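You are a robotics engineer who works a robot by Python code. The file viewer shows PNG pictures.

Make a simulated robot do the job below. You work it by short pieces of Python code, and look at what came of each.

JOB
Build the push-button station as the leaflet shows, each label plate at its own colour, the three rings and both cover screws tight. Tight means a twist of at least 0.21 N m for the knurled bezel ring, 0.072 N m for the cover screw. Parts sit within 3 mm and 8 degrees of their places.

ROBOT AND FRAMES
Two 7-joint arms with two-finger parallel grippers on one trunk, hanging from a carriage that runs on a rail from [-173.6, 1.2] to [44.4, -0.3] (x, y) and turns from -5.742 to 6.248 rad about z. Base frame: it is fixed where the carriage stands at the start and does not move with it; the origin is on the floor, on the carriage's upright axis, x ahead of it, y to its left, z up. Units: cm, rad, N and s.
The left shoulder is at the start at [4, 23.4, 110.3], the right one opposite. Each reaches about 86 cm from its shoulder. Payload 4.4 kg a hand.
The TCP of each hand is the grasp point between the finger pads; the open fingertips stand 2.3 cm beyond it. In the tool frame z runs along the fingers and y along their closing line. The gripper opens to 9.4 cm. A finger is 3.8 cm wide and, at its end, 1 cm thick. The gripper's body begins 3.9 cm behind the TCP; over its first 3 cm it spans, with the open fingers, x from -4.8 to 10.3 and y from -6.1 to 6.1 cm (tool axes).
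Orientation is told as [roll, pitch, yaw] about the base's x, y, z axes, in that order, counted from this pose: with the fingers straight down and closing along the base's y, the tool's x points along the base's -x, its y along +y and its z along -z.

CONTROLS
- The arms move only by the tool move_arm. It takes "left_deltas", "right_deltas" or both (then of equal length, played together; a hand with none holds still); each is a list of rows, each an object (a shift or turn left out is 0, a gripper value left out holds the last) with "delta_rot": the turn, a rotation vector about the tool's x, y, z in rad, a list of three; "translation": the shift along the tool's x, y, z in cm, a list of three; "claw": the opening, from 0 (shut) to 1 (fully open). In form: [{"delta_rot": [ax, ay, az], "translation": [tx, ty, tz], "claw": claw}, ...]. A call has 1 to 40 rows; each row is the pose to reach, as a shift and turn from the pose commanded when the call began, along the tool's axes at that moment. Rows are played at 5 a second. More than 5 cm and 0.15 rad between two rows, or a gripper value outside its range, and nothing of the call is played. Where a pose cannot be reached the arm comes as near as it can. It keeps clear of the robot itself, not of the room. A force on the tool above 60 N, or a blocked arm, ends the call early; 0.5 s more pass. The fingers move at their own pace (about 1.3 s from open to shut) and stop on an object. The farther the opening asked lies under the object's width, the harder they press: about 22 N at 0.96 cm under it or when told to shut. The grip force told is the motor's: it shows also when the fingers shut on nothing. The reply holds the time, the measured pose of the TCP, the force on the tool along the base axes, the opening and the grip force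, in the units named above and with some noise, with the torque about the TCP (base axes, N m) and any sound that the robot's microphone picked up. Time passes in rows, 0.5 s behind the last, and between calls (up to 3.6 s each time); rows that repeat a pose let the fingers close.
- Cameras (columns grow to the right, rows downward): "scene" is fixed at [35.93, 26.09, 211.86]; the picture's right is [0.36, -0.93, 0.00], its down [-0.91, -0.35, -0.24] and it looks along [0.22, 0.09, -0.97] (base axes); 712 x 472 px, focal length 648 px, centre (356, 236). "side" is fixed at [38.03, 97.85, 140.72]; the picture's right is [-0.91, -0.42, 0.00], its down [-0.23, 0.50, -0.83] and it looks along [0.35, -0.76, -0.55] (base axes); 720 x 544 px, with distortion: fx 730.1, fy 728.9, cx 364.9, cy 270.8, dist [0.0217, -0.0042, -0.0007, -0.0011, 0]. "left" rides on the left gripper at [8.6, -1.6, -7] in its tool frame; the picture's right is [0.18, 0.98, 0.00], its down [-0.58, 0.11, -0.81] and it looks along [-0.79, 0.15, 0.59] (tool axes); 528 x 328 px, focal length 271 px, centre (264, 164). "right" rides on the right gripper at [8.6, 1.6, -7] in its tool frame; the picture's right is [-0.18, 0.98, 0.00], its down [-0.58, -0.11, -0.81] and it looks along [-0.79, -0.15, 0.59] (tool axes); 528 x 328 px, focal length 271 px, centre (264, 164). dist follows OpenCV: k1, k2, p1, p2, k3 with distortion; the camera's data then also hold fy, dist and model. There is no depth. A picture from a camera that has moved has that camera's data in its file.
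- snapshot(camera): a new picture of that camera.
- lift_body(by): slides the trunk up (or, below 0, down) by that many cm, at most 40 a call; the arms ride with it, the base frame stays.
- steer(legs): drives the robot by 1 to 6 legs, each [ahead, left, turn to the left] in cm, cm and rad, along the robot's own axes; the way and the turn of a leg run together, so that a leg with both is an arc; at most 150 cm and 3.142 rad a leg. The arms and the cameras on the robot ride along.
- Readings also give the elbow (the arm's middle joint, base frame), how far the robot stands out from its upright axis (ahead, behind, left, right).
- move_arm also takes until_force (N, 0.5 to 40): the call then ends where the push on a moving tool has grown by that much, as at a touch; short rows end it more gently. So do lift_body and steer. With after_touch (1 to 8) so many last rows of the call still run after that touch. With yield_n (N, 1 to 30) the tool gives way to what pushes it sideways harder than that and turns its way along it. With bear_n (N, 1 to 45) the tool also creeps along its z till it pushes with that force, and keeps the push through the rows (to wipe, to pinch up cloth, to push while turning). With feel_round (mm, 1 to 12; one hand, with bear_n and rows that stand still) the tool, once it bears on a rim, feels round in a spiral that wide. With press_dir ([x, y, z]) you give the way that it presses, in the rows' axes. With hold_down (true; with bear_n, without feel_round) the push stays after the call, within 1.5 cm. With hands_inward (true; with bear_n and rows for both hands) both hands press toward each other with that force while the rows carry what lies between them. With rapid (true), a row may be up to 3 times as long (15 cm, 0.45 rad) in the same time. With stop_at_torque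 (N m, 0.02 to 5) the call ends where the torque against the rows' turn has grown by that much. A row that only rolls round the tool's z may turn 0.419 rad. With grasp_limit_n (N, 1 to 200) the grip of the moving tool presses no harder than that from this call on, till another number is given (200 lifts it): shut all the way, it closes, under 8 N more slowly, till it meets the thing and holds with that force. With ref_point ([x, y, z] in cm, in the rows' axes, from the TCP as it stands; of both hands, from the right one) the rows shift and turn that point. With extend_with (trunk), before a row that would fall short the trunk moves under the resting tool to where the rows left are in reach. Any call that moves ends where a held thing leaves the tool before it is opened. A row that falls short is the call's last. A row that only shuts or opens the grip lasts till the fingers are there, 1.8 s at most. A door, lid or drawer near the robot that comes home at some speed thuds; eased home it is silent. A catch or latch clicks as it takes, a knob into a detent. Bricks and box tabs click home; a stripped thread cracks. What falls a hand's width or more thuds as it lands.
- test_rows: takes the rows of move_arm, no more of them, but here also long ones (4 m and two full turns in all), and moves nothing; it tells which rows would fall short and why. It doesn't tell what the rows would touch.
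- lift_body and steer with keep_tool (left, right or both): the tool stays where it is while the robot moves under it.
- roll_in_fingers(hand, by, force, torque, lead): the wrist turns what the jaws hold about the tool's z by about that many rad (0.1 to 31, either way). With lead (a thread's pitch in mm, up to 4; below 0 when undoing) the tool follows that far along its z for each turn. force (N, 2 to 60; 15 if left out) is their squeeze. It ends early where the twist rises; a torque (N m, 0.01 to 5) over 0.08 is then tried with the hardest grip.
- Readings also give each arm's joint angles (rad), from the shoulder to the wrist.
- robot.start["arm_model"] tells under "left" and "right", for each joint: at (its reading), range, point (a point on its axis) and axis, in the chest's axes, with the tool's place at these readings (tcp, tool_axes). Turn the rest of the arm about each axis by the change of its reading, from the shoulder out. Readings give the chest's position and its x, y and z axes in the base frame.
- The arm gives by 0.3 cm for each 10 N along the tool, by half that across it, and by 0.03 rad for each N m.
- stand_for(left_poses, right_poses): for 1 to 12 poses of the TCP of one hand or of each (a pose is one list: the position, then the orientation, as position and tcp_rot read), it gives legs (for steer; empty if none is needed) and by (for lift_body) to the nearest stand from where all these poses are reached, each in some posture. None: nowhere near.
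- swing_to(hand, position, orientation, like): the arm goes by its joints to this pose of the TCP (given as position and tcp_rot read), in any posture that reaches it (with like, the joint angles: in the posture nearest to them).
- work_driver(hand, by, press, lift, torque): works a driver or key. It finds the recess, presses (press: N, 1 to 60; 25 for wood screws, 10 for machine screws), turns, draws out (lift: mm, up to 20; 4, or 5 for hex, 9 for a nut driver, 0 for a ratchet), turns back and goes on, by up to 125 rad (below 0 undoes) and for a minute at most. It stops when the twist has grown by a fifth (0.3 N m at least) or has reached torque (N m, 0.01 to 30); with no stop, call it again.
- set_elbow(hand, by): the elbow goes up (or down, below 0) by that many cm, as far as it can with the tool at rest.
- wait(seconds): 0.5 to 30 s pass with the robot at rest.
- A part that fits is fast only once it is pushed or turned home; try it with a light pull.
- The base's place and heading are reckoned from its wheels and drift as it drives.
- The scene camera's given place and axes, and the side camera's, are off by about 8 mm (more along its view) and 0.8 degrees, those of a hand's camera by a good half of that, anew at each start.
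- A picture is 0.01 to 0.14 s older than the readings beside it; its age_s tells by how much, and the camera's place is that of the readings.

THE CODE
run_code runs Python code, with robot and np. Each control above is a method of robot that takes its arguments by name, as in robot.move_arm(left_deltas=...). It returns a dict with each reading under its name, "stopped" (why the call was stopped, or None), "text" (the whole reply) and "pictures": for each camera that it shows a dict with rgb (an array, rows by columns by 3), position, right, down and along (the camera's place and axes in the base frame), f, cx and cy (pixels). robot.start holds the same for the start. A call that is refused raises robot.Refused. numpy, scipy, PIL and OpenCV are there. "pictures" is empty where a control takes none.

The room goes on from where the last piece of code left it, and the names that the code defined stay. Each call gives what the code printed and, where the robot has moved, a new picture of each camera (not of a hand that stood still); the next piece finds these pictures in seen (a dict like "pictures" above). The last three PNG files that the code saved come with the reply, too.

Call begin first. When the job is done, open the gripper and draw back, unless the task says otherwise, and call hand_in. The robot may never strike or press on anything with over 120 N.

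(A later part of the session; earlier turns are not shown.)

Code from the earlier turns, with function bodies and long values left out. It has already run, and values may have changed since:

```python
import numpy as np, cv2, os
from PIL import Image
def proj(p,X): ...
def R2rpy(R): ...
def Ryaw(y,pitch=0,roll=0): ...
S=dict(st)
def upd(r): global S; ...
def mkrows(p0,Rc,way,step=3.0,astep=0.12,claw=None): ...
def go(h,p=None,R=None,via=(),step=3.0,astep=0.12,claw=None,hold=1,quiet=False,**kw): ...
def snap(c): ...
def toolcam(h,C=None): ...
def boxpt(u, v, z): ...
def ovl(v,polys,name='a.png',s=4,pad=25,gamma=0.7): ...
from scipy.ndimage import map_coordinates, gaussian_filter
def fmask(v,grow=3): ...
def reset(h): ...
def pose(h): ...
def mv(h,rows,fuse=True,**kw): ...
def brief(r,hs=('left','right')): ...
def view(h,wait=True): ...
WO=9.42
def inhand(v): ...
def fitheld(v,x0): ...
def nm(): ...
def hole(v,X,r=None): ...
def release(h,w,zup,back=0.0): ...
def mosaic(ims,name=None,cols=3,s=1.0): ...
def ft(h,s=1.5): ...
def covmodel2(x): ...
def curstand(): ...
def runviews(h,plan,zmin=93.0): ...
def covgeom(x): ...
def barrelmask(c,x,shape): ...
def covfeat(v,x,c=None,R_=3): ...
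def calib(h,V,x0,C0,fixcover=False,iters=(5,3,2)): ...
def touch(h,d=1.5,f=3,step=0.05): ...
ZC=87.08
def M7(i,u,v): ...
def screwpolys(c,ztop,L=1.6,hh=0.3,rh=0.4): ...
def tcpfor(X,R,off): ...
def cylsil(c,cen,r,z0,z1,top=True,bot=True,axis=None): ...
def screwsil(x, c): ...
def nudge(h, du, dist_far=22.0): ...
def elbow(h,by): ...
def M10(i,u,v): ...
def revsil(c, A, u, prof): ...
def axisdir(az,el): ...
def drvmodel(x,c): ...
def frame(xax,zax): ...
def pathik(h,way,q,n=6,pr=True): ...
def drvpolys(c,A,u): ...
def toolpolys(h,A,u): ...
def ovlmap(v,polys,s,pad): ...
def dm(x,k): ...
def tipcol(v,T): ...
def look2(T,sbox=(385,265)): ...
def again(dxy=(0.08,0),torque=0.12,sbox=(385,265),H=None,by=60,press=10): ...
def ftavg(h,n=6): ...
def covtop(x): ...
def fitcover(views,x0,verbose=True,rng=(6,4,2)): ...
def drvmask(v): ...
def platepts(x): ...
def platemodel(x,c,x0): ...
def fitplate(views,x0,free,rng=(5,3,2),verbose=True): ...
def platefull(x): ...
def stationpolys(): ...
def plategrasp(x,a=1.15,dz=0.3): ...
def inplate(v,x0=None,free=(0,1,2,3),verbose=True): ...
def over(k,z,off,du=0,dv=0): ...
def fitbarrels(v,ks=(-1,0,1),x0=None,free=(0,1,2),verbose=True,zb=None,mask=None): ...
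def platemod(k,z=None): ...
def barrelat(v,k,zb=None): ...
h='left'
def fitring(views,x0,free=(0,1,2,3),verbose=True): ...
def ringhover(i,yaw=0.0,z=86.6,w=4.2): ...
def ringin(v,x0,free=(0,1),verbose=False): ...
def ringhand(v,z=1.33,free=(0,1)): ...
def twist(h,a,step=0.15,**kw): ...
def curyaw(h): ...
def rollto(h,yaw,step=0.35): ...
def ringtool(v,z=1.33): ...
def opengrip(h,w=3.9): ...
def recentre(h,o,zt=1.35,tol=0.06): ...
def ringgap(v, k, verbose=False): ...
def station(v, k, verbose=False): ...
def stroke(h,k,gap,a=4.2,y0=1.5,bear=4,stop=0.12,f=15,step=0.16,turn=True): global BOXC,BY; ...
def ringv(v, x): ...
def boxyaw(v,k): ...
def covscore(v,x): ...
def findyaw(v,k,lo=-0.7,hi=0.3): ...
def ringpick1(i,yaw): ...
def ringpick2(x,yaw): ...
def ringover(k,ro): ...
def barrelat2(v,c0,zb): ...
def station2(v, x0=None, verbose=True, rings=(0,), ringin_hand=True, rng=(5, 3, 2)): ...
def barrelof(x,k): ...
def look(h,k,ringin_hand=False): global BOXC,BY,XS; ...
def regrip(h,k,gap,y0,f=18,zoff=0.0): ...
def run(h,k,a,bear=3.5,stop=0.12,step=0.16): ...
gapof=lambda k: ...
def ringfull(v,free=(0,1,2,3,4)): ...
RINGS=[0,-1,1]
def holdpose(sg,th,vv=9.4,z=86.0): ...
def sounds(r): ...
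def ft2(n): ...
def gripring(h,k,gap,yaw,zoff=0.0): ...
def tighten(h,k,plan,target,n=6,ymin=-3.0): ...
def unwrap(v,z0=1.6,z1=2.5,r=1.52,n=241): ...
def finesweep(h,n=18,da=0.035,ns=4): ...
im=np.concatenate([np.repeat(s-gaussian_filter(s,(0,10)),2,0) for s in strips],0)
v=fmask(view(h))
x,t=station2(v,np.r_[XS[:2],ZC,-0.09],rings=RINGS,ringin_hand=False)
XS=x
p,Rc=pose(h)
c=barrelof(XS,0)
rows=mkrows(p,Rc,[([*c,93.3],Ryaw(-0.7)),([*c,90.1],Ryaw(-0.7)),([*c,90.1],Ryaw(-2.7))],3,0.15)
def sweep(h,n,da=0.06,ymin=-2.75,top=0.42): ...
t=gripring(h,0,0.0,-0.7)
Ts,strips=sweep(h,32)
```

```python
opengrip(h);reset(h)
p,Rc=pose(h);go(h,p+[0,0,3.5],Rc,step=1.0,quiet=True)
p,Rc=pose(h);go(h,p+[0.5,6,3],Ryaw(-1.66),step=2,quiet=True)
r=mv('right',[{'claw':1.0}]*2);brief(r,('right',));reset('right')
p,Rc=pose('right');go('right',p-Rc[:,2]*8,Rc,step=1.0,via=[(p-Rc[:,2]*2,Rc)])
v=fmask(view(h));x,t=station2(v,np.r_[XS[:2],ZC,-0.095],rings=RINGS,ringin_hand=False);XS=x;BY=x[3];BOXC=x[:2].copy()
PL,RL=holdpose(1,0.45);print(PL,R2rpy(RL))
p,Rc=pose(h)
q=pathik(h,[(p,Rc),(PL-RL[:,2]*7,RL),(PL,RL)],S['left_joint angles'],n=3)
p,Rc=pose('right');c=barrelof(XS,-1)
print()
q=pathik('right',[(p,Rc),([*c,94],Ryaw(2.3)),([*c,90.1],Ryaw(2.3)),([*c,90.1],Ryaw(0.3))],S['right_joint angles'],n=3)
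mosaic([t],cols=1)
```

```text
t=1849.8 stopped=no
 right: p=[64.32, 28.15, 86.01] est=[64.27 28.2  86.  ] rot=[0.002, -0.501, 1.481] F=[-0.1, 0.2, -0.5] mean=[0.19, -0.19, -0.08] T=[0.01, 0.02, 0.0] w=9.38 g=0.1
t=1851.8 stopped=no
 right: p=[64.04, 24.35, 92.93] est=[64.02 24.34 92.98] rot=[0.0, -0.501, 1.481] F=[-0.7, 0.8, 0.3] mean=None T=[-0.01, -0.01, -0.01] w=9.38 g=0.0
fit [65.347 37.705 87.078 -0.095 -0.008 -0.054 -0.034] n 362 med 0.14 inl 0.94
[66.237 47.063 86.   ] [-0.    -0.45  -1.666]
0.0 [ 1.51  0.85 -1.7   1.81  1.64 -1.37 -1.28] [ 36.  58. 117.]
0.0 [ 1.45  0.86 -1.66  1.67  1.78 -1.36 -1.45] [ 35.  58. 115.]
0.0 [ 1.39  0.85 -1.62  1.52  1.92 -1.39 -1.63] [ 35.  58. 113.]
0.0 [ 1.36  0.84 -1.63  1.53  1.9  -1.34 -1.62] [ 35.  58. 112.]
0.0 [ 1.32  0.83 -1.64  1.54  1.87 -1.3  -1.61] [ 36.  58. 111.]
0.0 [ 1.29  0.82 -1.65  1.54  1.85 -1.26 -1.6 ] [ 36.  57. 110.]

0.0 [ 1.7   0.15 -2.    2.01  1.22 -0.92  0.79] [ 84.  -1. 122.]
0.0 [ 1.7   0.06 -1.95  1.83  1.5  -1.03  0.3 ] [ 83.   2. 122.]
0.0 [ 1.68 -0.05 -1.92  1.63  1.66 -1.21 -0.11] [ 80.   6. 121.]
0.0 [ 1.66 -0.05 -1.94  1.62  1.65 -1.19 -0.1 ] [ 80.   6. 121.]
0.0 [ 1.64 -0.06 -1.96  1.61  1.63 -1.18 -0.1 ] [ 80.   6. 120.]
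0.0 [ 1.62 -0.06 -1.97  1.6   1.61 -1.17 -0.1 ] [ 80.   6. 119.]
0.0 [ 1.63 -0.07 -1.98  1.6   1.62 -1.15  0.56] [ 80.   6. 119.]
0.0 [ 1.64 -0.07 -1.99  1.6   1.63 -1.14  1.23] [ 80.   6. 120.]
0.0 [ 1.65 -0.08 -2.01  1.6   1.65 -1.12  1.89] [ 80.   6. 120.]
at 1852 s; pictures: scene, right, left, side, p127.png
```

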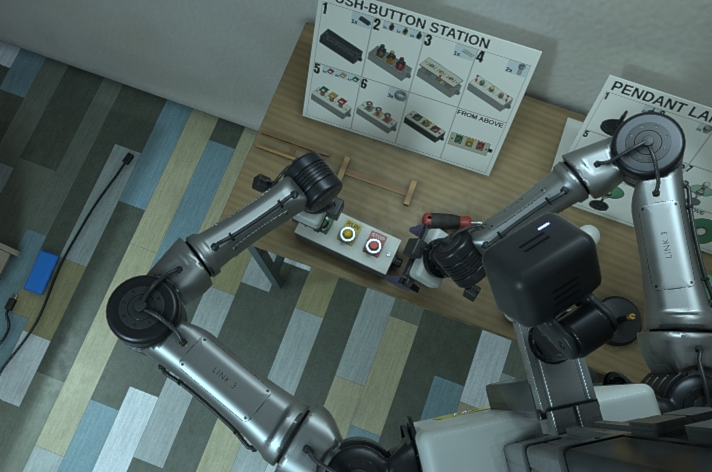

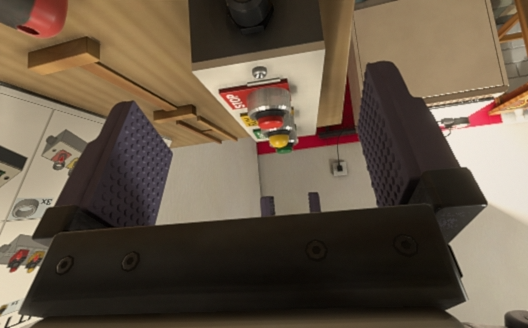

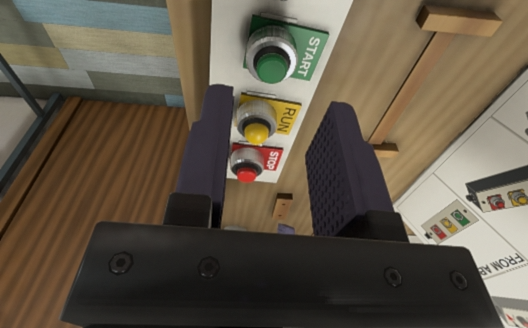

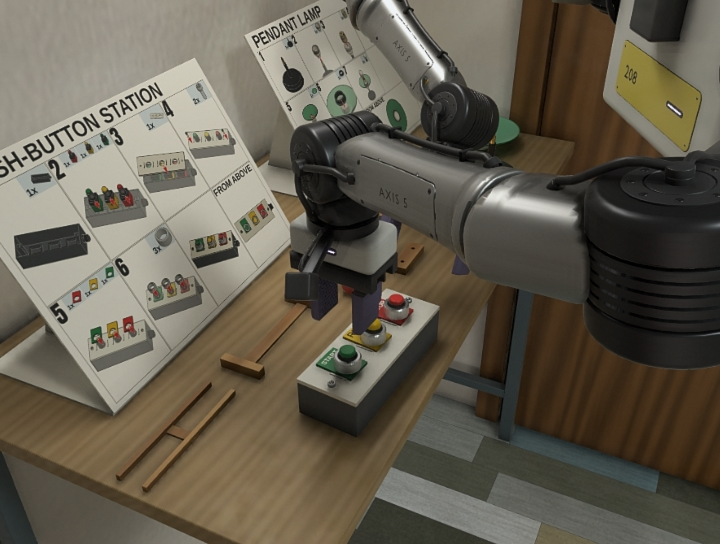

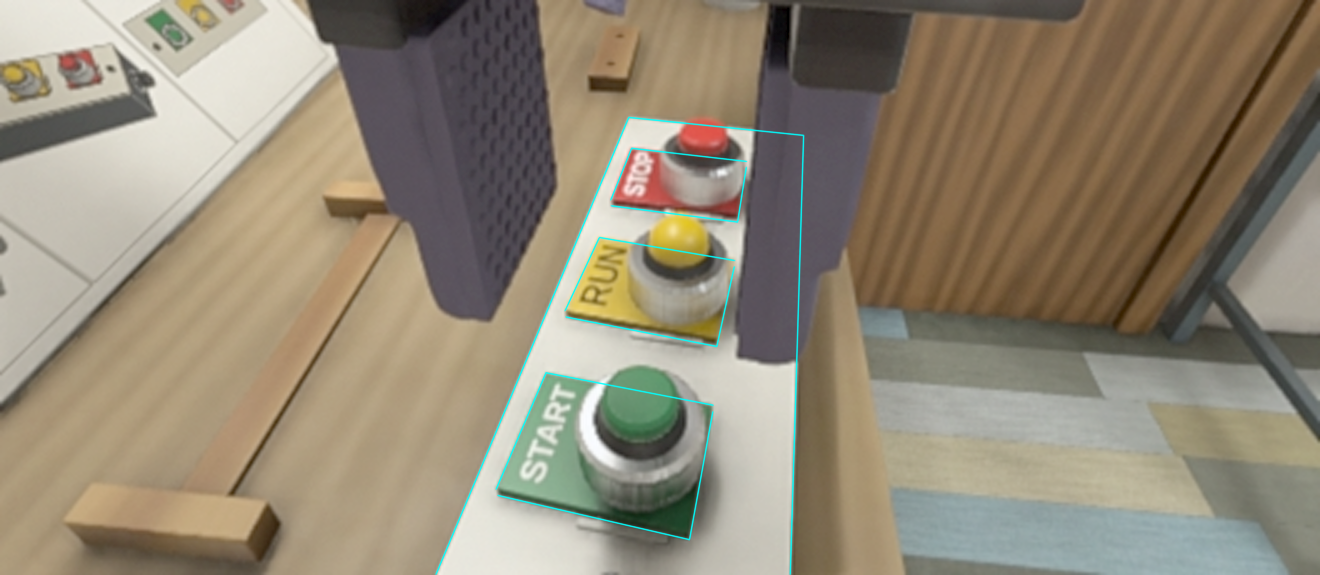

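```python
def curyaw(h):
    y=R2rpy(pose(h)[1])[2];q7=S[h+'_joint angles'][6]
    hint=q7-0.7 if h=='left' else 2.2-q7
    return y+2*np.pi*np.round((hint-y)/(2*np.pi))
p,Rc=pose(h)
go(h,PL-RL[:,2]*6.5,RL,via=[([66.3,49,96],Ryaw(-1.66,-0.2))],claw=1.0,step=1.5)
v=fmask(view(h));x,t=station2(v,XS,rings=RINGS,ringin_hand=False)
assert np.linalg.norm(x[:2]-XS[:2])<0.4
BOXC=x[:2].copy();BY=(x[3]+XS[3])/2;PL,RL=holdpose(1,0.45)
r=go(h,PL,RL,via=[(PL-RL[:,2]*5,RL)],step=0.6,until_force=4)
if not r['stopped']:
    r=mv(h,[{'claw':0}]*3,grasp_limit_n=200);brief(r,(h,))
print(ft2(3),S['left_elbow'])
mosaic([t],cols=1)
```

```text
t=1854.1 stopped=no
 left: p=[66.52, 49.9, 91.87] est=[66.51 49.89 91.86] rot=[0.001, -0.45, -1.665] F=[0.1, 0.8, -0.8] mean=None T=[0.04, 0.03, 0.0] w=9.4 g=0.1
fit [65.339 37.785 87.135 -0.097  0.011 -0.03  -0.058] n 468 med 0.11 inl 0.97
t=1857.5 stopped=no
 left: p=[66.32, 47.19, 85.93] est=[66.26 47.16 85.98] rot=[-0.001, -0.45, -1.665] F=[-0.3, -1.0, 0.0] mean=None T=[0.01, 0.02, 0.01] w=9.4 g=0.0
t=1861.3 stopped=no
 left: p=[66.2, 47.11, 86.0] est=[66.26 47.16 85.98] rot=[-0.001, -0.45, -1.663] F=[-0.7, 0.0, -0.5] mean=[-0.21, -0.19, 0.16] T=[-0.01, -0.02, 0.01] w=7.58 g=21.9
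{'left': (array([-0.387,  0.013,  0.12 ]), array([ 0.023,  0.033, -0.007])), 'right': (array([-0.07 ,  0.147, -0.21 ]), array([ 0.007, -0.003,  0.013]))} [36.24, 57.55, 111.67]
at 1863 s; pictures: scene, left, side, p128.png
```

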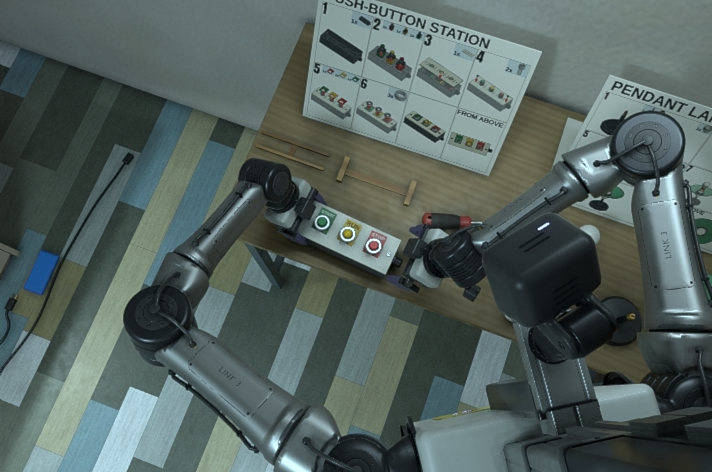

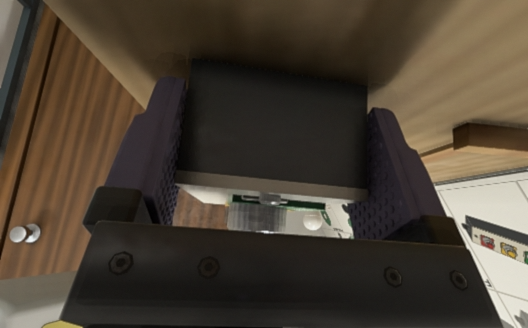

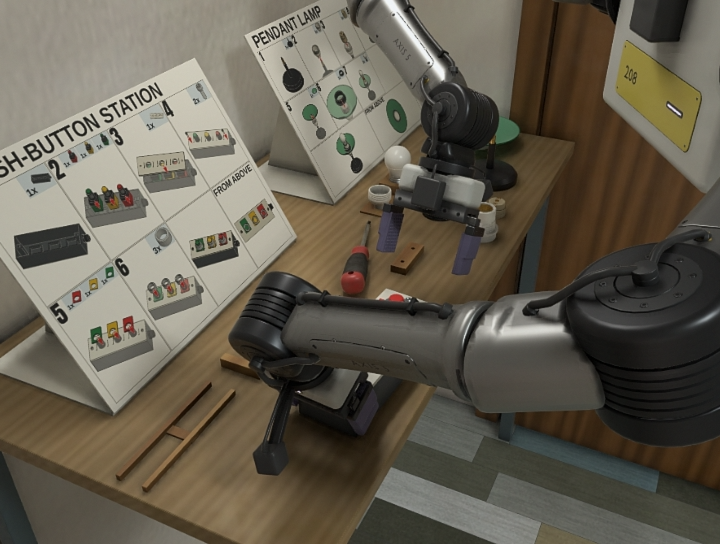

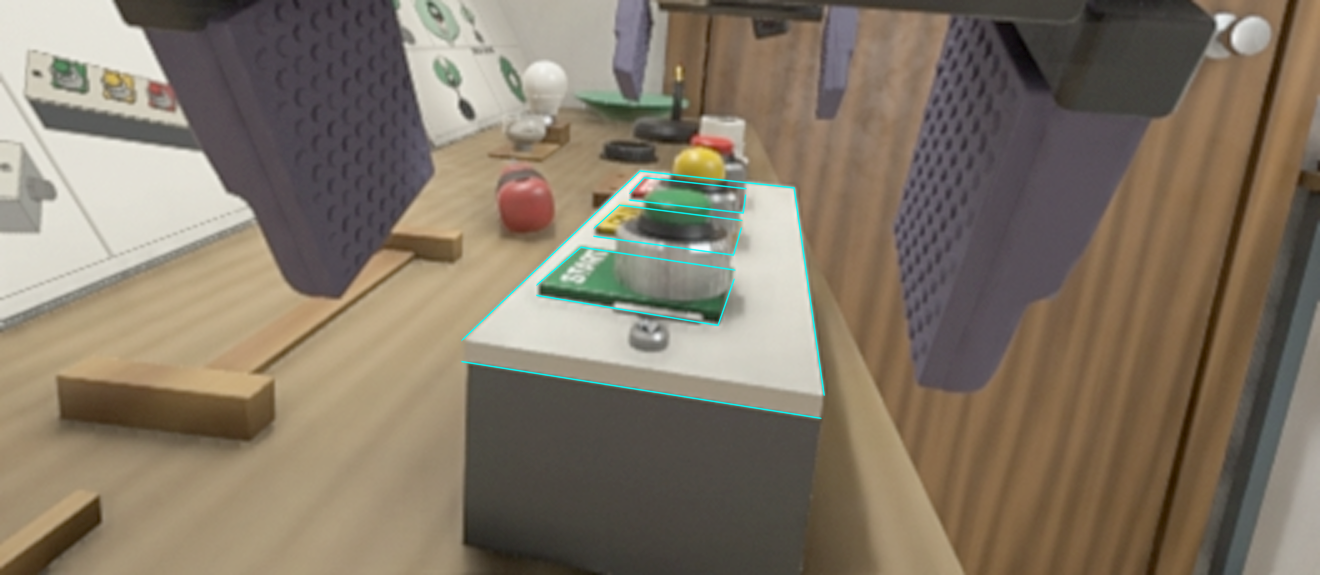

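```python
h='right'
XS=np.r_[BOXC,ZC,BY,0,0,0];c=barrelof(XS,-1)
p,Rc=pose(h)
go(h,[*c,95.5],Ryaw(2.0),via=[([64.3,27,96],Ryaw(1.6,-0.2))],claw=3.9/WO,step=1.5)
t=gripring(h,-1,0.03,2.7)
print(ft2(2),S['right_elbow'],S['right_joint angles'],curyaw(h))
v=view(h)
mosaic([t,ovl(inhand(v),[[[0,0,-0.5]],[[0,0,-2.8]]],None,7,42)],cols=2)
```

```text
t=1864.7 stopped=no
 right: p=[64.88, 32.26, 95.64] est=[64.85 32.24 95.55] rot=[0.003, 0.004, 1.995] F=[0.0, -0.4, -0.8] mean=None T=[-0.01, 0.0, -0.04] w=3.88 g=0.1
fit [65.377 37.637 87.185 -0.096  0.007 -0.036 -0.013] n 371 med 0.18 inl 0.89
off [-0.006 -0.037  1.254]
t=1871.3 stopped=no
 right: p=[64.88, 32.09, 90.39] est=[64.82 32.07 90.29] rot=[0.001, 0.004, 2.696] F=[0.9, -0.1, 0.0] mean=[-0.16, -0.01, -0.12] T=[-0.02, -0.04, 0.02] w=2.93 g=22.3
{'left': (array([-0.385, -0.33 ,  0.175]), array([0.005, 0.035, 0.   ])), 'right': (array([-0.055, -0.005, -0.025]), array([-0.03,  0.01, -0.02]))} [79.44, 6.17, 120.05] [1.662, -0.077, -1.998, 1.604, 1.653, -1.138, -0.503] 2.700065276232256
at 1873 s; pictures: scene, right, side, p129.png
```

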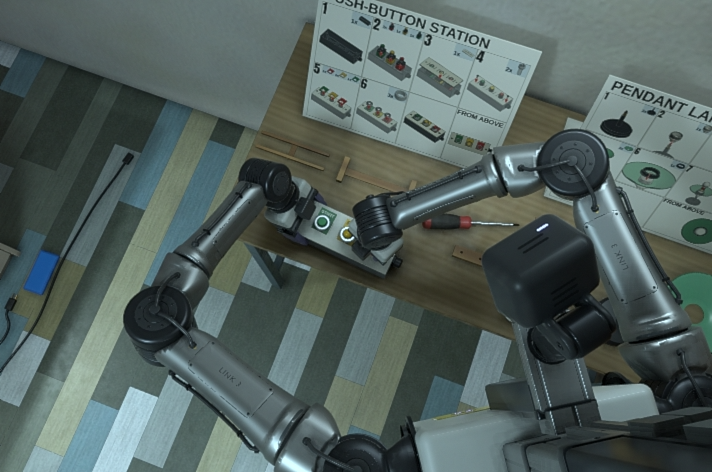

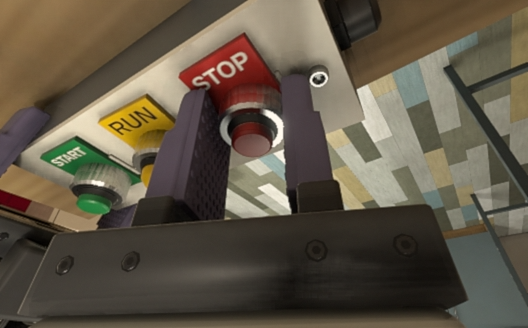

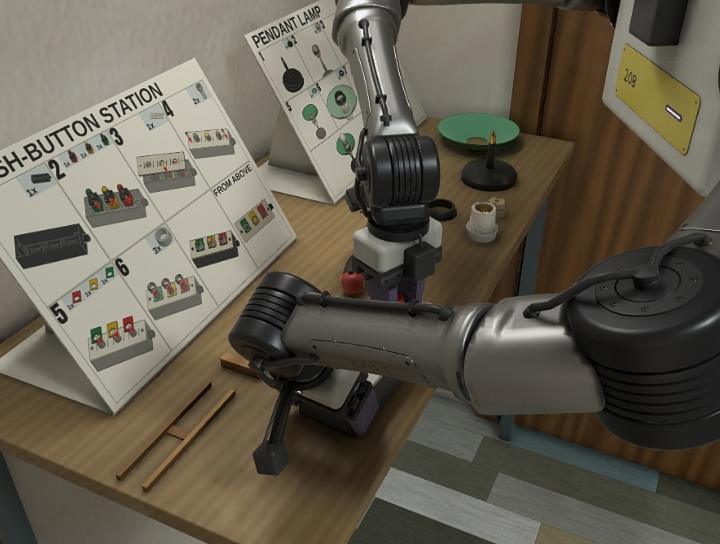

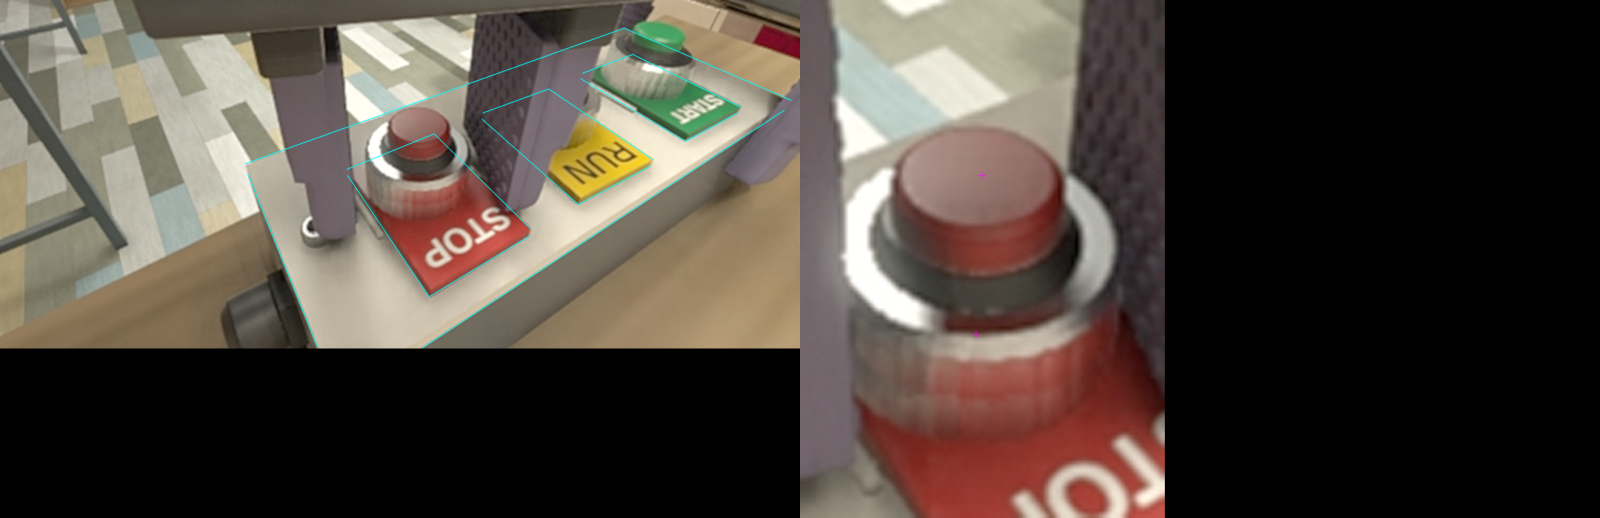

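```python
Ts,strips=sweep(h,40,da=0.07,ymin=-0.15)
```

```text
0 yaw 2.63 w 2.93 T 0.0 F [0.0, 0.4, 0.4] z 90.39 | other T 0.0  
1 yaw 2.564 w 2.93 T -0.01 F [-0.4, 0.4, 0.2] z 90.39 | other T 0.02  
2 yaw 2.494 w 2.93 T 0.02 F [0.0, -0.5, 0.1] z 90.39 | other T 0.04  
3 yaw 2.424 w 2.93 T 0.03 F [-0.1, 0.3, 1.1] z 90.39 | other T -0.01  
4 yaw 2.354 w 2.93 T 0.03 F [-0.8, 0.8, -0.2] z 90.39 | other T -0.03  
5 yaw 2.286 w 2.93 T 0.08 F [-0.1, 0.0, -0.2] z 90.39 | other T -0.04  
6 yaw 2.215 w 2.93 T 0.05 F [-0.3, 0.3, -0.8] z 90.39 | other T -0.07  
7 yaw 2.148 w 2.93 T 0.03 F [-1.1, -1.2, 0.6] z 90.39 | other T 0.09  
8 yaw 2.075 w 2.93 T 0.09 F [-0.2, -1.1, -0.4] z 90.39 | other T -0.01  
9 yaw 2.003 w 2.93 T 0.06 F [-0.1, -0.2, 0.3] z 90.38 | other T 0.01  
10 yaw 1.933 w 2.93 T 0.11 F [-0.2, -0.4, 1.0] z 90.38 | other T 0.04  
11 yaw 1.863 w 2.93 T 0.1 F [-0.1, -0.2, 0.1] z 90.38 | other T 0.03  
12 yaw 1.791 w 2.93 T 0.12 F [-0.1, -0.7, 0.0] z 90.38 | other T 0.05  
13 yaw 1.729 w 2.93 T 0.08 F [-1.8, -0.5, 1.0] z 90.38 | other T 0.04  
14 yaw 1.653 w 2.93 T 0.14 F [-3.1, -1.8, 0.1] z 90.38 | other T 0.03  
15 yaw 1.581 w 2.93 T 0.16 F [-0.7, 0.4, 0.0] z 90.38 | other T 0.02  
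16 yaw 1.51 w 2.93 T 0.2 F [-0.7, -0.7, 0.5] z 90.38 | other T 0.09  
17 yaw 1.442 w 2.93 T 0.21 F [-0.5, -0.3, 0.1] z 90.38 | other T 0.03  
18 yaw 1.374 w 2.93 T 0.19 F [-2.6, -1.0, 0.4] z 90.38 | other T 0.04  
19 yaw 1.308 w 2.93 T 0.19 F [-2.8, -1.4, 0.4] z 90.38 | other T 0.08  
20 yaw 1.238 w 2.93 T 0.18 F [-1.3, 0.1, -0.1] z 90.38 | other T 0.08  
21 yaw 1.165 w 2.93 T 0.2 F [-2.8, -2.6, 0.1] z 90.38 | other T 0.07  
22 yaw 1.1 w 2.93 T 0.15 F [-2.0, 0.2, -0.1] z 90.38 | other T 0.11  
23 yaw 1.03 w 2.93 T 0.23 F [-2.7, -0.8, 0.9] z 90.37 | other T 0.12  
24 yaw 0.962 w 2.93 T 0.28 F [-1.8, -0.2, 0.1] z 90.37 | other T 0.19  
25 yaw 0.891 w 2.93 T 0.25 F [-3.7, -2.3, -0.1] z 90.37 | other T 0.07  
26 yaw 0.822 w 2.93 T 0.26 F [-3.5, -1.0, -1.0] z 90.37 | other T 0.07  
27 yaw 0.746 w 2.94 T 0.28 F [-2.5, -0.5, 0.9] z 90.37 | other T 0.08  
28 yaw 0.682 w 2.94 T 0.25 F [-3.8, 0.2, -0.2] z 90.37 | other T 0.08  
29 yaw 0.615 w 2.94 T 0.3 F [-3.8, -0.8, 0.5] z 90.37 | other T 0.06  
30 yaw 0.535 w 2.99 T 0.19 F [-1.4, 2.9, 0.1] z 90.37 | other T 0.11  
31 yaw 0.469 w 3.0 T 0.16 F [-1.4, 3.8, 0.0] z 90.37 | other T 0.02  
32 yaw 0.395 w 3.0 T 0.18 F [-1.2, 0.6, -0.3] z 90.37 | other T 0.01  
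33 yaw 0.327 w 2.99 T 0.16 F [-0.8, 1.1, 1.1] z 90.37 | other T 0.01  
34 yaw 0.253 w 2.92 T 0.05 F [-0.1, 1.0, -0.5] z 90.37 | other T 0.01  
35 yaw 0.188 w 2.95 T 0.17 F [-1.1, 0.5, 0.4] z 90.36 | other T 0.03  
36 yaw 0.124 w 2.96 T 0.22 F [-0.8, 0.8, 0.1] z 90.3 | other T -0.06  
37 yaw 0.051 w 2.95 T 0.12 F [-0.8, 1.0, -0.1] z 90.3 | other T -0.05  
38 yaw -0.018 w 2.95 T 0.29 F [-0.8, 0.7, -0.1] z 90.29 | other T -0.16  
39 yaw -0.092 w 2.96 T 0.34 F [-1.1, -1.1, 0.0] z 90.29 | other T -0.16
at 1894 s; pictures: scene, right, side, p130.png
```

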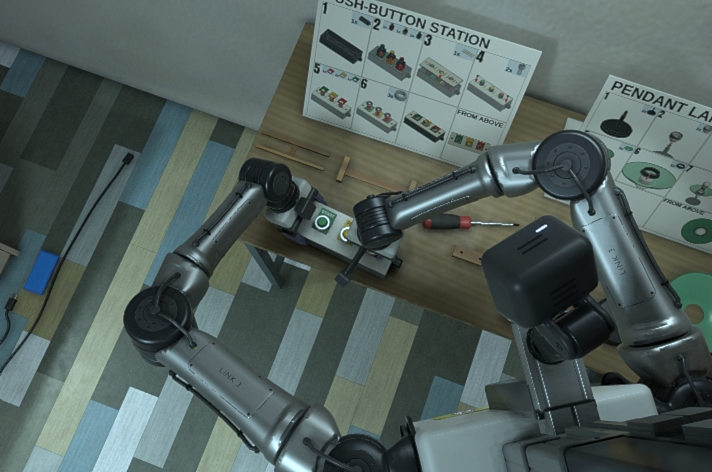

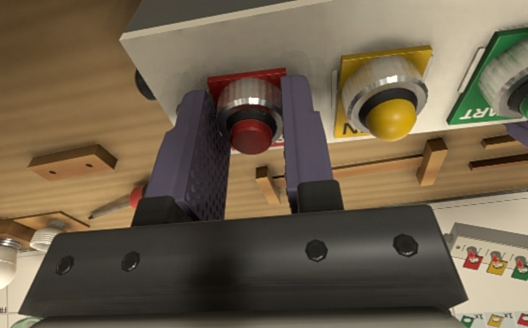

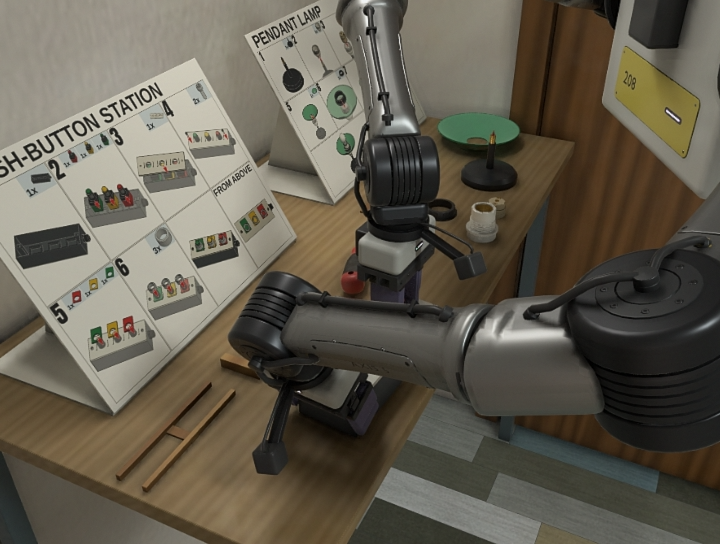

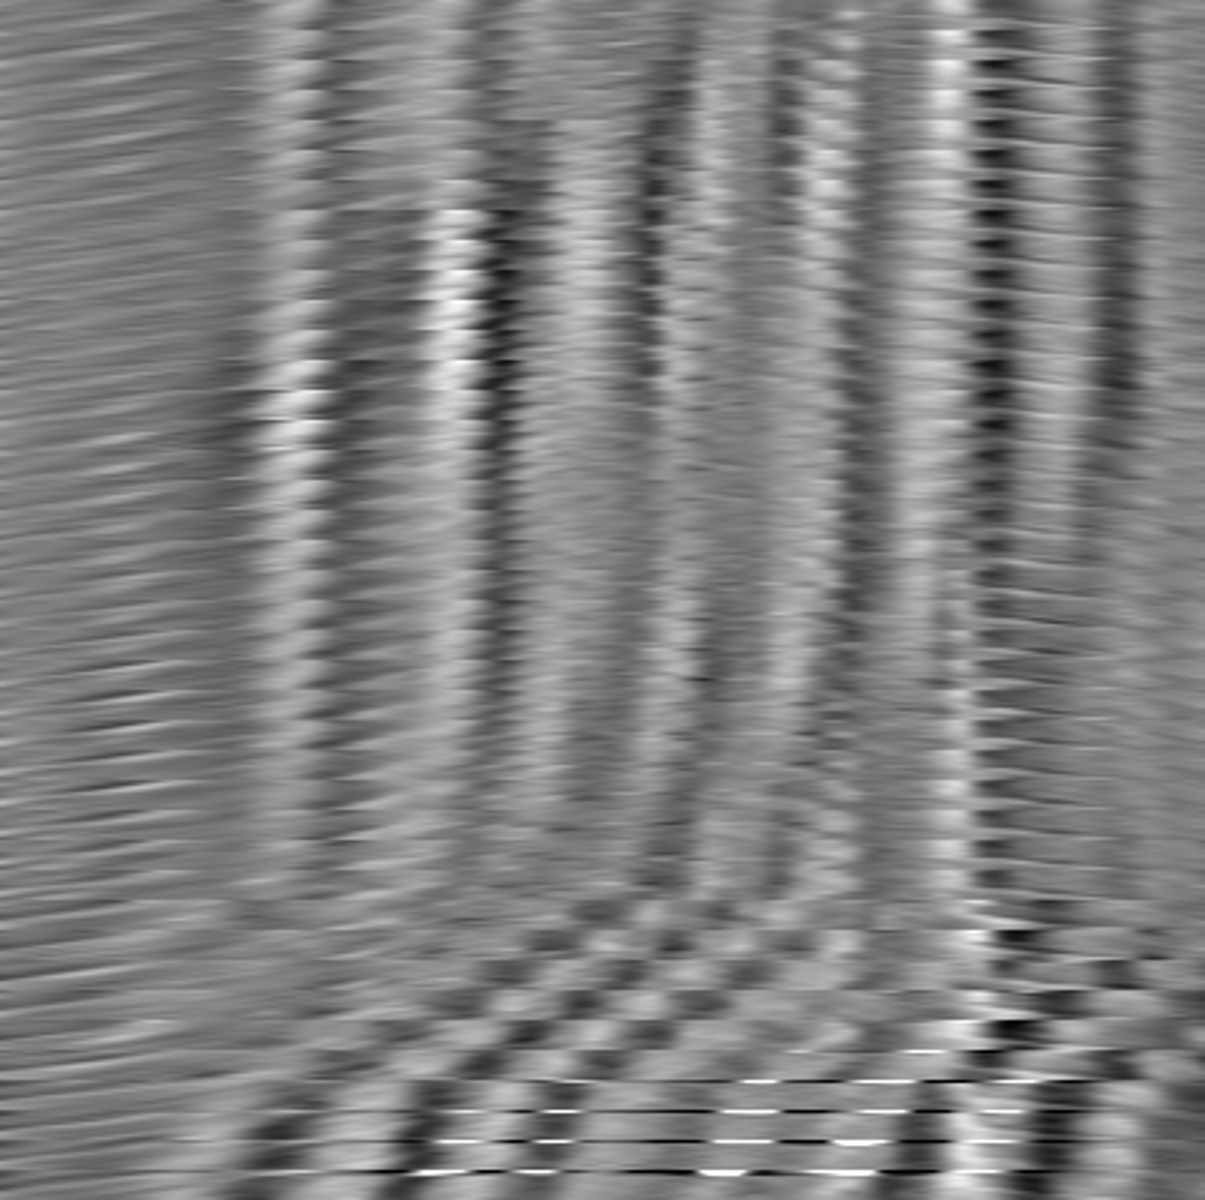

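```python
regrip(h,-1,0.0,2.0,f=200);print()
Ts,strips=sweep(h,24,da=0.05,ymin=-0.15)
```

```text
off [-0.08  0.12  1.53] off [0.04 0.   1.32]
0 yaw 1.964 w 2.97 T 0.28 F [-1.3, 2.1, -0.2] z 90.17 | other T -0.2  
1 yaw 1.908 w 3.0 T 0.27 F [0.6, 0.0, -0.2] z 90.14 | other T -0.25  
2 yaw 1.86 w 3.01 T 0.25 F [0.7, -0.1, 0.4] z 90.14 | other T -0.19  
3 yaw 1.811 w 2.99 T 0.19 F [0.1, -0.8, 0.6] z 90.14 | other T -0.24  
4 yaw 1.76 w 2.99 T 0.13 F [-0.8, 2.5, -0.7] z 90.14 | other T -0.21  
5 yaw 1.706 w 2.98 T 0.14 F [-0.5, 0.3, 0.0] z 90.14 | other T -0.17  
6 yaw 1.657 w 2.97 T 0.1 F [-0.4, -1.0, -0.8] z 90.14 | other T -0.19  
7 yaw 1.605 w 2.98 T 0.03 F [0.2, -0.3, 0.4] z 90.14 | other T -0.19  
8 yaw 1.557 w 2.93 T 0.17 F [0.6, 0.8, -0.1] z 90.14 | other T -0.19  
9 yaw 1.513 w 2.93 T 0.25 F [0.6, -0.4, 0.0] z 90.13 | other T -0.17  
10 yaw 1.464 w 2.93 T 0.32 F [-0.1, -0.4, 0.4] z 90.13 | other T -0.25  
11 yaw 1.412 w 2.92 T 0.3 F [-2.8, -1.4, -0.4] z 90.13 | other T -0.14  
12 yaw 1.361 w 2.92 T 0.33 F [-0.3, 0.1, 0.3] z 90.13 | other T -0.15  
13 yaw 1.318 w 2.93 T 0.37 F [-0.9, 0.0, 0.0] z 90.13 | other T -0.15  
14 yaw 1.265 w 2.98 T 0.27 F [0.0, -0.8, -0.3] z 90.04 | other T -0.17  
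15 yaw 1.207 w 3.01 T 0.24 F [0.6, -0.4, -0.6] z 90.04 | other T -0.2  
16 yaw 1.16 w 2.98 T 0.22 F [0.4, 0.5, 0.2] z 90.04 | other T -0.22  
17 yaw 1.112 w 2.98 T 0.19 F [-0.1, -0.5, 0.5] z 90.04 | other T -0.21  
18 yaw 1.061 w 2.98 T 0.13 F [0.3, 1.0, 0.1] z 90.04 | other T -0.27  
19 yaw 1.006 w 3.01 T 0.13 F [0.6, -1.0, 0.0] z 90.04 | other T -0.22  
20 yaw 0.955 w 2.97 T 0.06 F [0.3, -0.2, 0.4] z 90.04 | other T -0.15  
21 yaw 0.905 w 2.93 T -0.01 F [-0.3, 1.1, 1.1] z 90.04 | other T -0.1  
22 yaw 0.859 w 2.93 T 0.23 F [0.6, 0.1, 0.5] z 90.04 | other T -0.13  
23 yaw 0.816 w 2.93 T 0.3 F [0.0, 1.0, -0.2] z 90.04 | other T -0.21
at 1913 s; pictures: scene, right, side, p131.png
```

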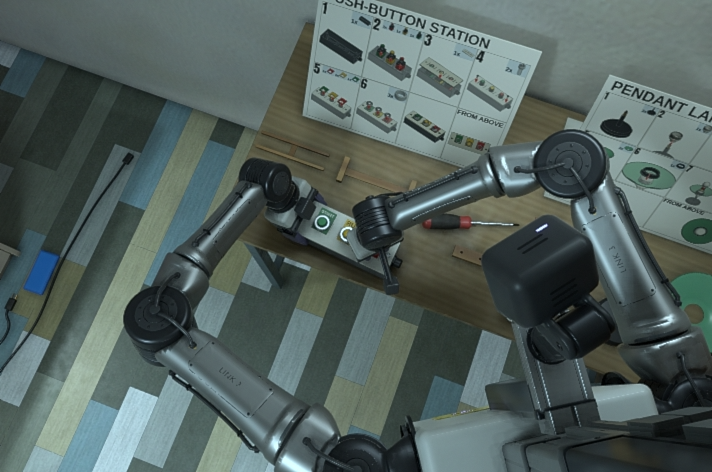

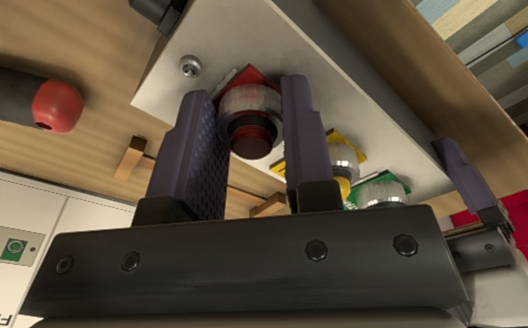

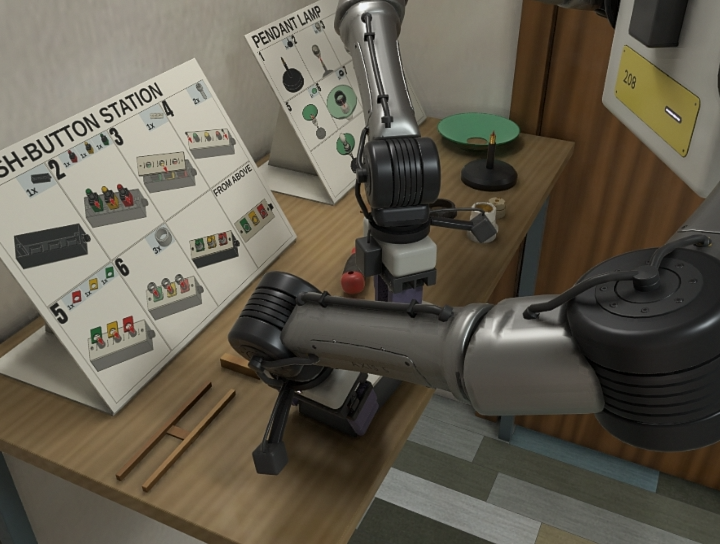

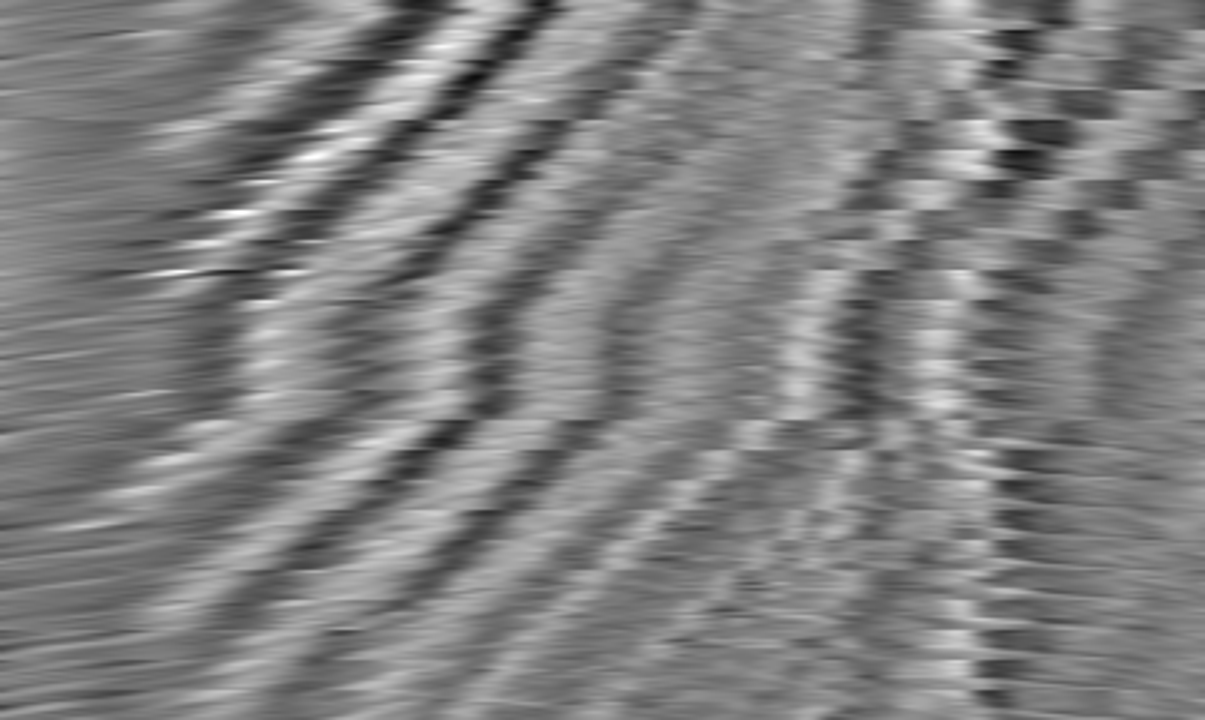

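```python
opengrip('right',3.9);reset('right')
p,Rc=pose('right');go('right',p+[0,0,5.5],Rc,step=1.0,quiet=True)
p,Rc=pose('right');go('right',[76,11,106],Ryaw(1.2),via=[(p+[1,-3,4],Rc)],step=2.0,claw=1.0)
print(ft2(2))
r=mv('left',[{'claw':1.0}]*2);brief(r,('left',));reset('left')
p,Rc=pose('left');go('left',p-Rc[:,2]*9,Rc,step=1.0,via=[(p-Rc[:,2]*2,Rc)])
h='left'
p,Rc=pose(h);go(h,[66,46,99],Ryaw(-1.3),via=[(p+[0,0,3],Rc)],step=2,quiet=True)
go(h,[*BOXC,96.0],Ryaw(BY),step=2,quiet=True)
VF=runviews(h,[(boxpt(0,0,ZC+1),19.5,BY,0.0,(280,75)),(boxpt(0,0,ZC+1),21,BY,0.45,(280,60))],zmin=94)
ims=[]
for v in VF:
    x,t=station2(v,np.r_[BOXC,ZC,BY],rings=RINGS,ringin_hand=False);ims.append(t)
mosaic(ims,cols=1)
```

```text
t=1919.7 stopped=no
 right: p=[75.94, 10.77, 106.02] est=[ 75.93  10.86 105.99] rot=[0.001, -0.002, 1.195] F=[-0.4, -0.5, -0.7] mean=None T=[-0.01, 0.05, 0.04] w=9.41 g=0.1
{'left': (array([-0.44 , -0.13 ,  0.235]), array([ 0.01 , -0.07 , -0.075])), 'right': (array([-0.09 ,  0.345, -0.23 ]), array([0.01 , 0.005, 0.   ]))}
t=1921.7 stopped=no
 left: p=[66.2, 47.11, 86.0] est=[66.26 47.16 85.98] rot=[-0.001, -0.448, -1.669] F=[-0.8, 0.4, 0.2] mean=[-0.14, -0.04, 0.3] T=[0.02, 0.02, 0.0] w=9.36 g=0.1
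t=1923.9 stopped=no
 left: p=[66.71, 50.99, 94.1] est=[66.66 50.99 94.11] rot=[0.001, -0.448, -1.669] F=[0.4, -0.5, -0.5] mean=None T=[-0.03, -0.01, -0.02] w=9.36 g=0.0
fit [65.32  37.642 87.028 -0.097 -0.048 -0.05  -0.022] n 447 med 0.14 inl 0.94
fit [65.342 37.684 87.022 -0.098 -0.046 -0.042 -0.019] n 487 med 0.12 inl 0.97
at 1934 s; pictures: scene, right, left, side, p132.png
```

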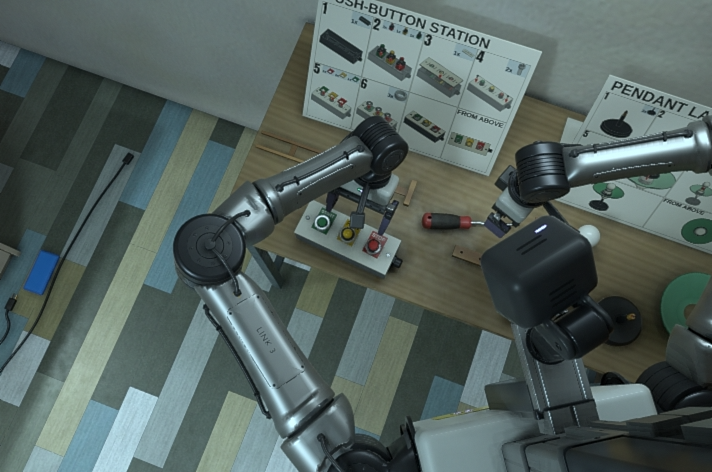

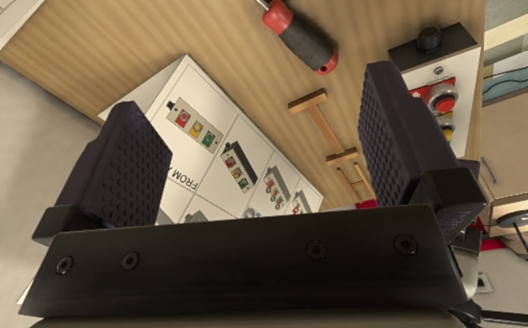

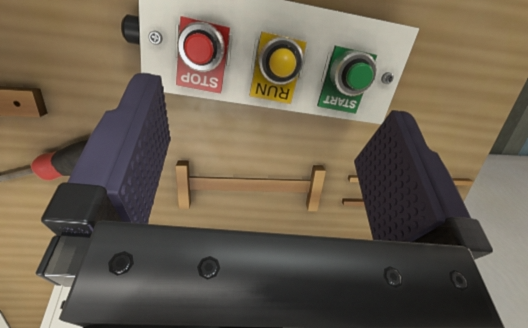

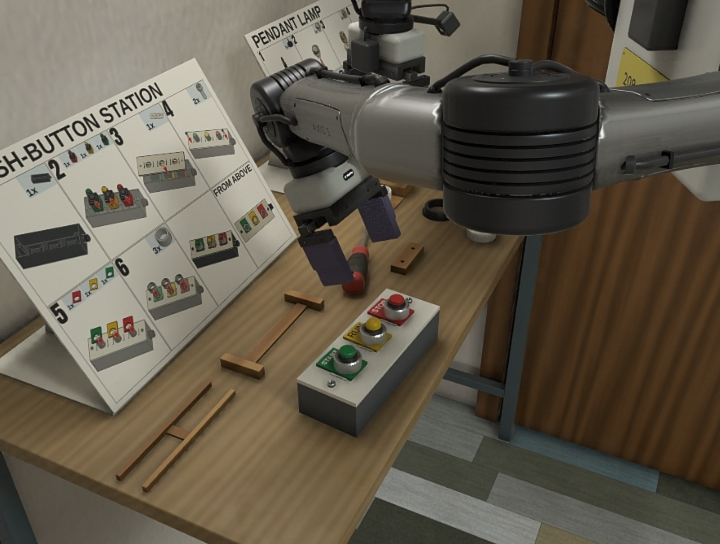

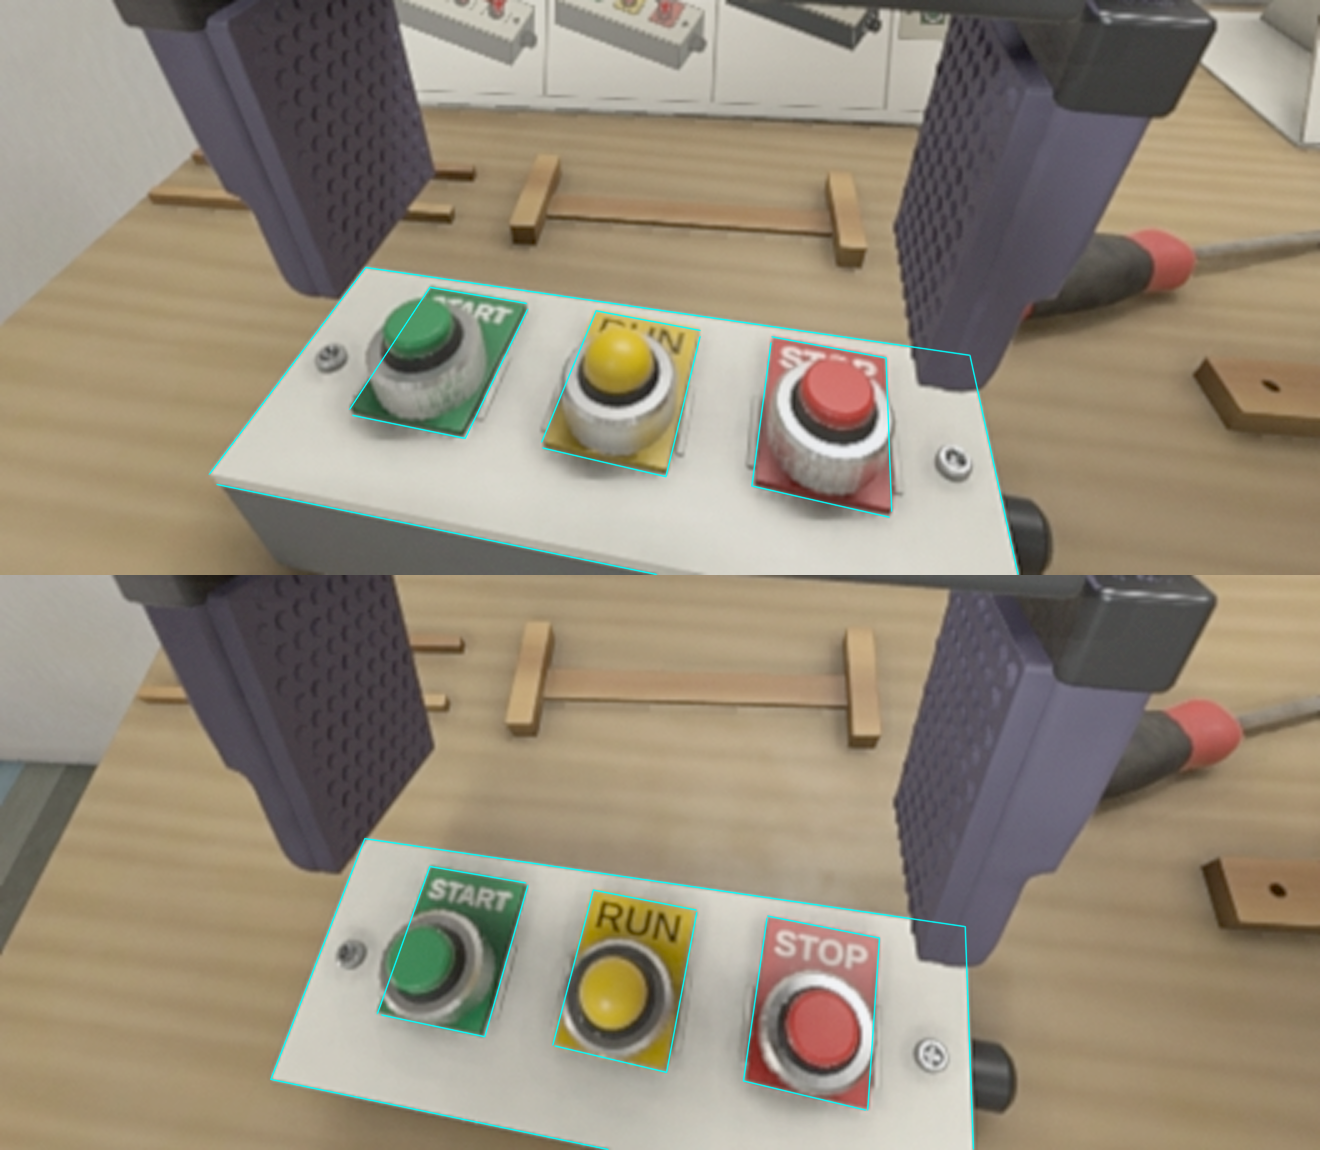

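```python
p,Rc=pose('left')
go('left',[60,52,110],Ryaw(0),via=[([67,40,106],Ryaw(0))],step=2.5,claw=1.0)
p,Rc=pose('right')
go('right',[83,-8,110],Rc,step=2.5,claw=1.0)
a=robot.start['pictures'];s1=snap('scene')['rgb'];s2=snap('side')['rgb']
def up(im,box,s): 
    x0,y0,x1,y1=box;return np.array(Image.fromarray(np.ascontiguousarray(im[y0:y1,x0:x1])).resize(((x1-x0)*s,(y1-y0)*s),Image.BICUBIC))
mosaic([up(a['scene']['rgb'],(215,80,712,380),2),up(s1,(215,80,712,380),2),up(a['side']['rgb'],(90,100,560,500),2),up(s2,(90,100,560,500),2)],cols=2)
mosaic([up(s1,(400,105,500,170),8),up(s1,(285,195,415,285),6)],cols=2)
```

```text
t=1936.6 stopped=no
 left: p=[60.08, 51.89, 110.01] est=[ 60.03  51.96 110.  ] rot=[-0.002, -0.001, 0.0] F=[0.0, 0.7, -0.3] mean=None T=[-0.01, 0.01, 0.02] w=9.36 g=0.0
t=1938.8 stopped=no
 right: p=[83.1, -7.97, 109.96] est=[ 83.06  -7.98 109.98] rot=[0.001, -0.003, 1.197] F=[0.0, 0.4, 0.1] mean=None T=[-0.01, 0.0, -0.01] w=9.41 g=0.1
  * the right forearm leant on something, up to 12 N
at 1939 s; pictures: scene, right, left, side, p133.png, p134.png
```

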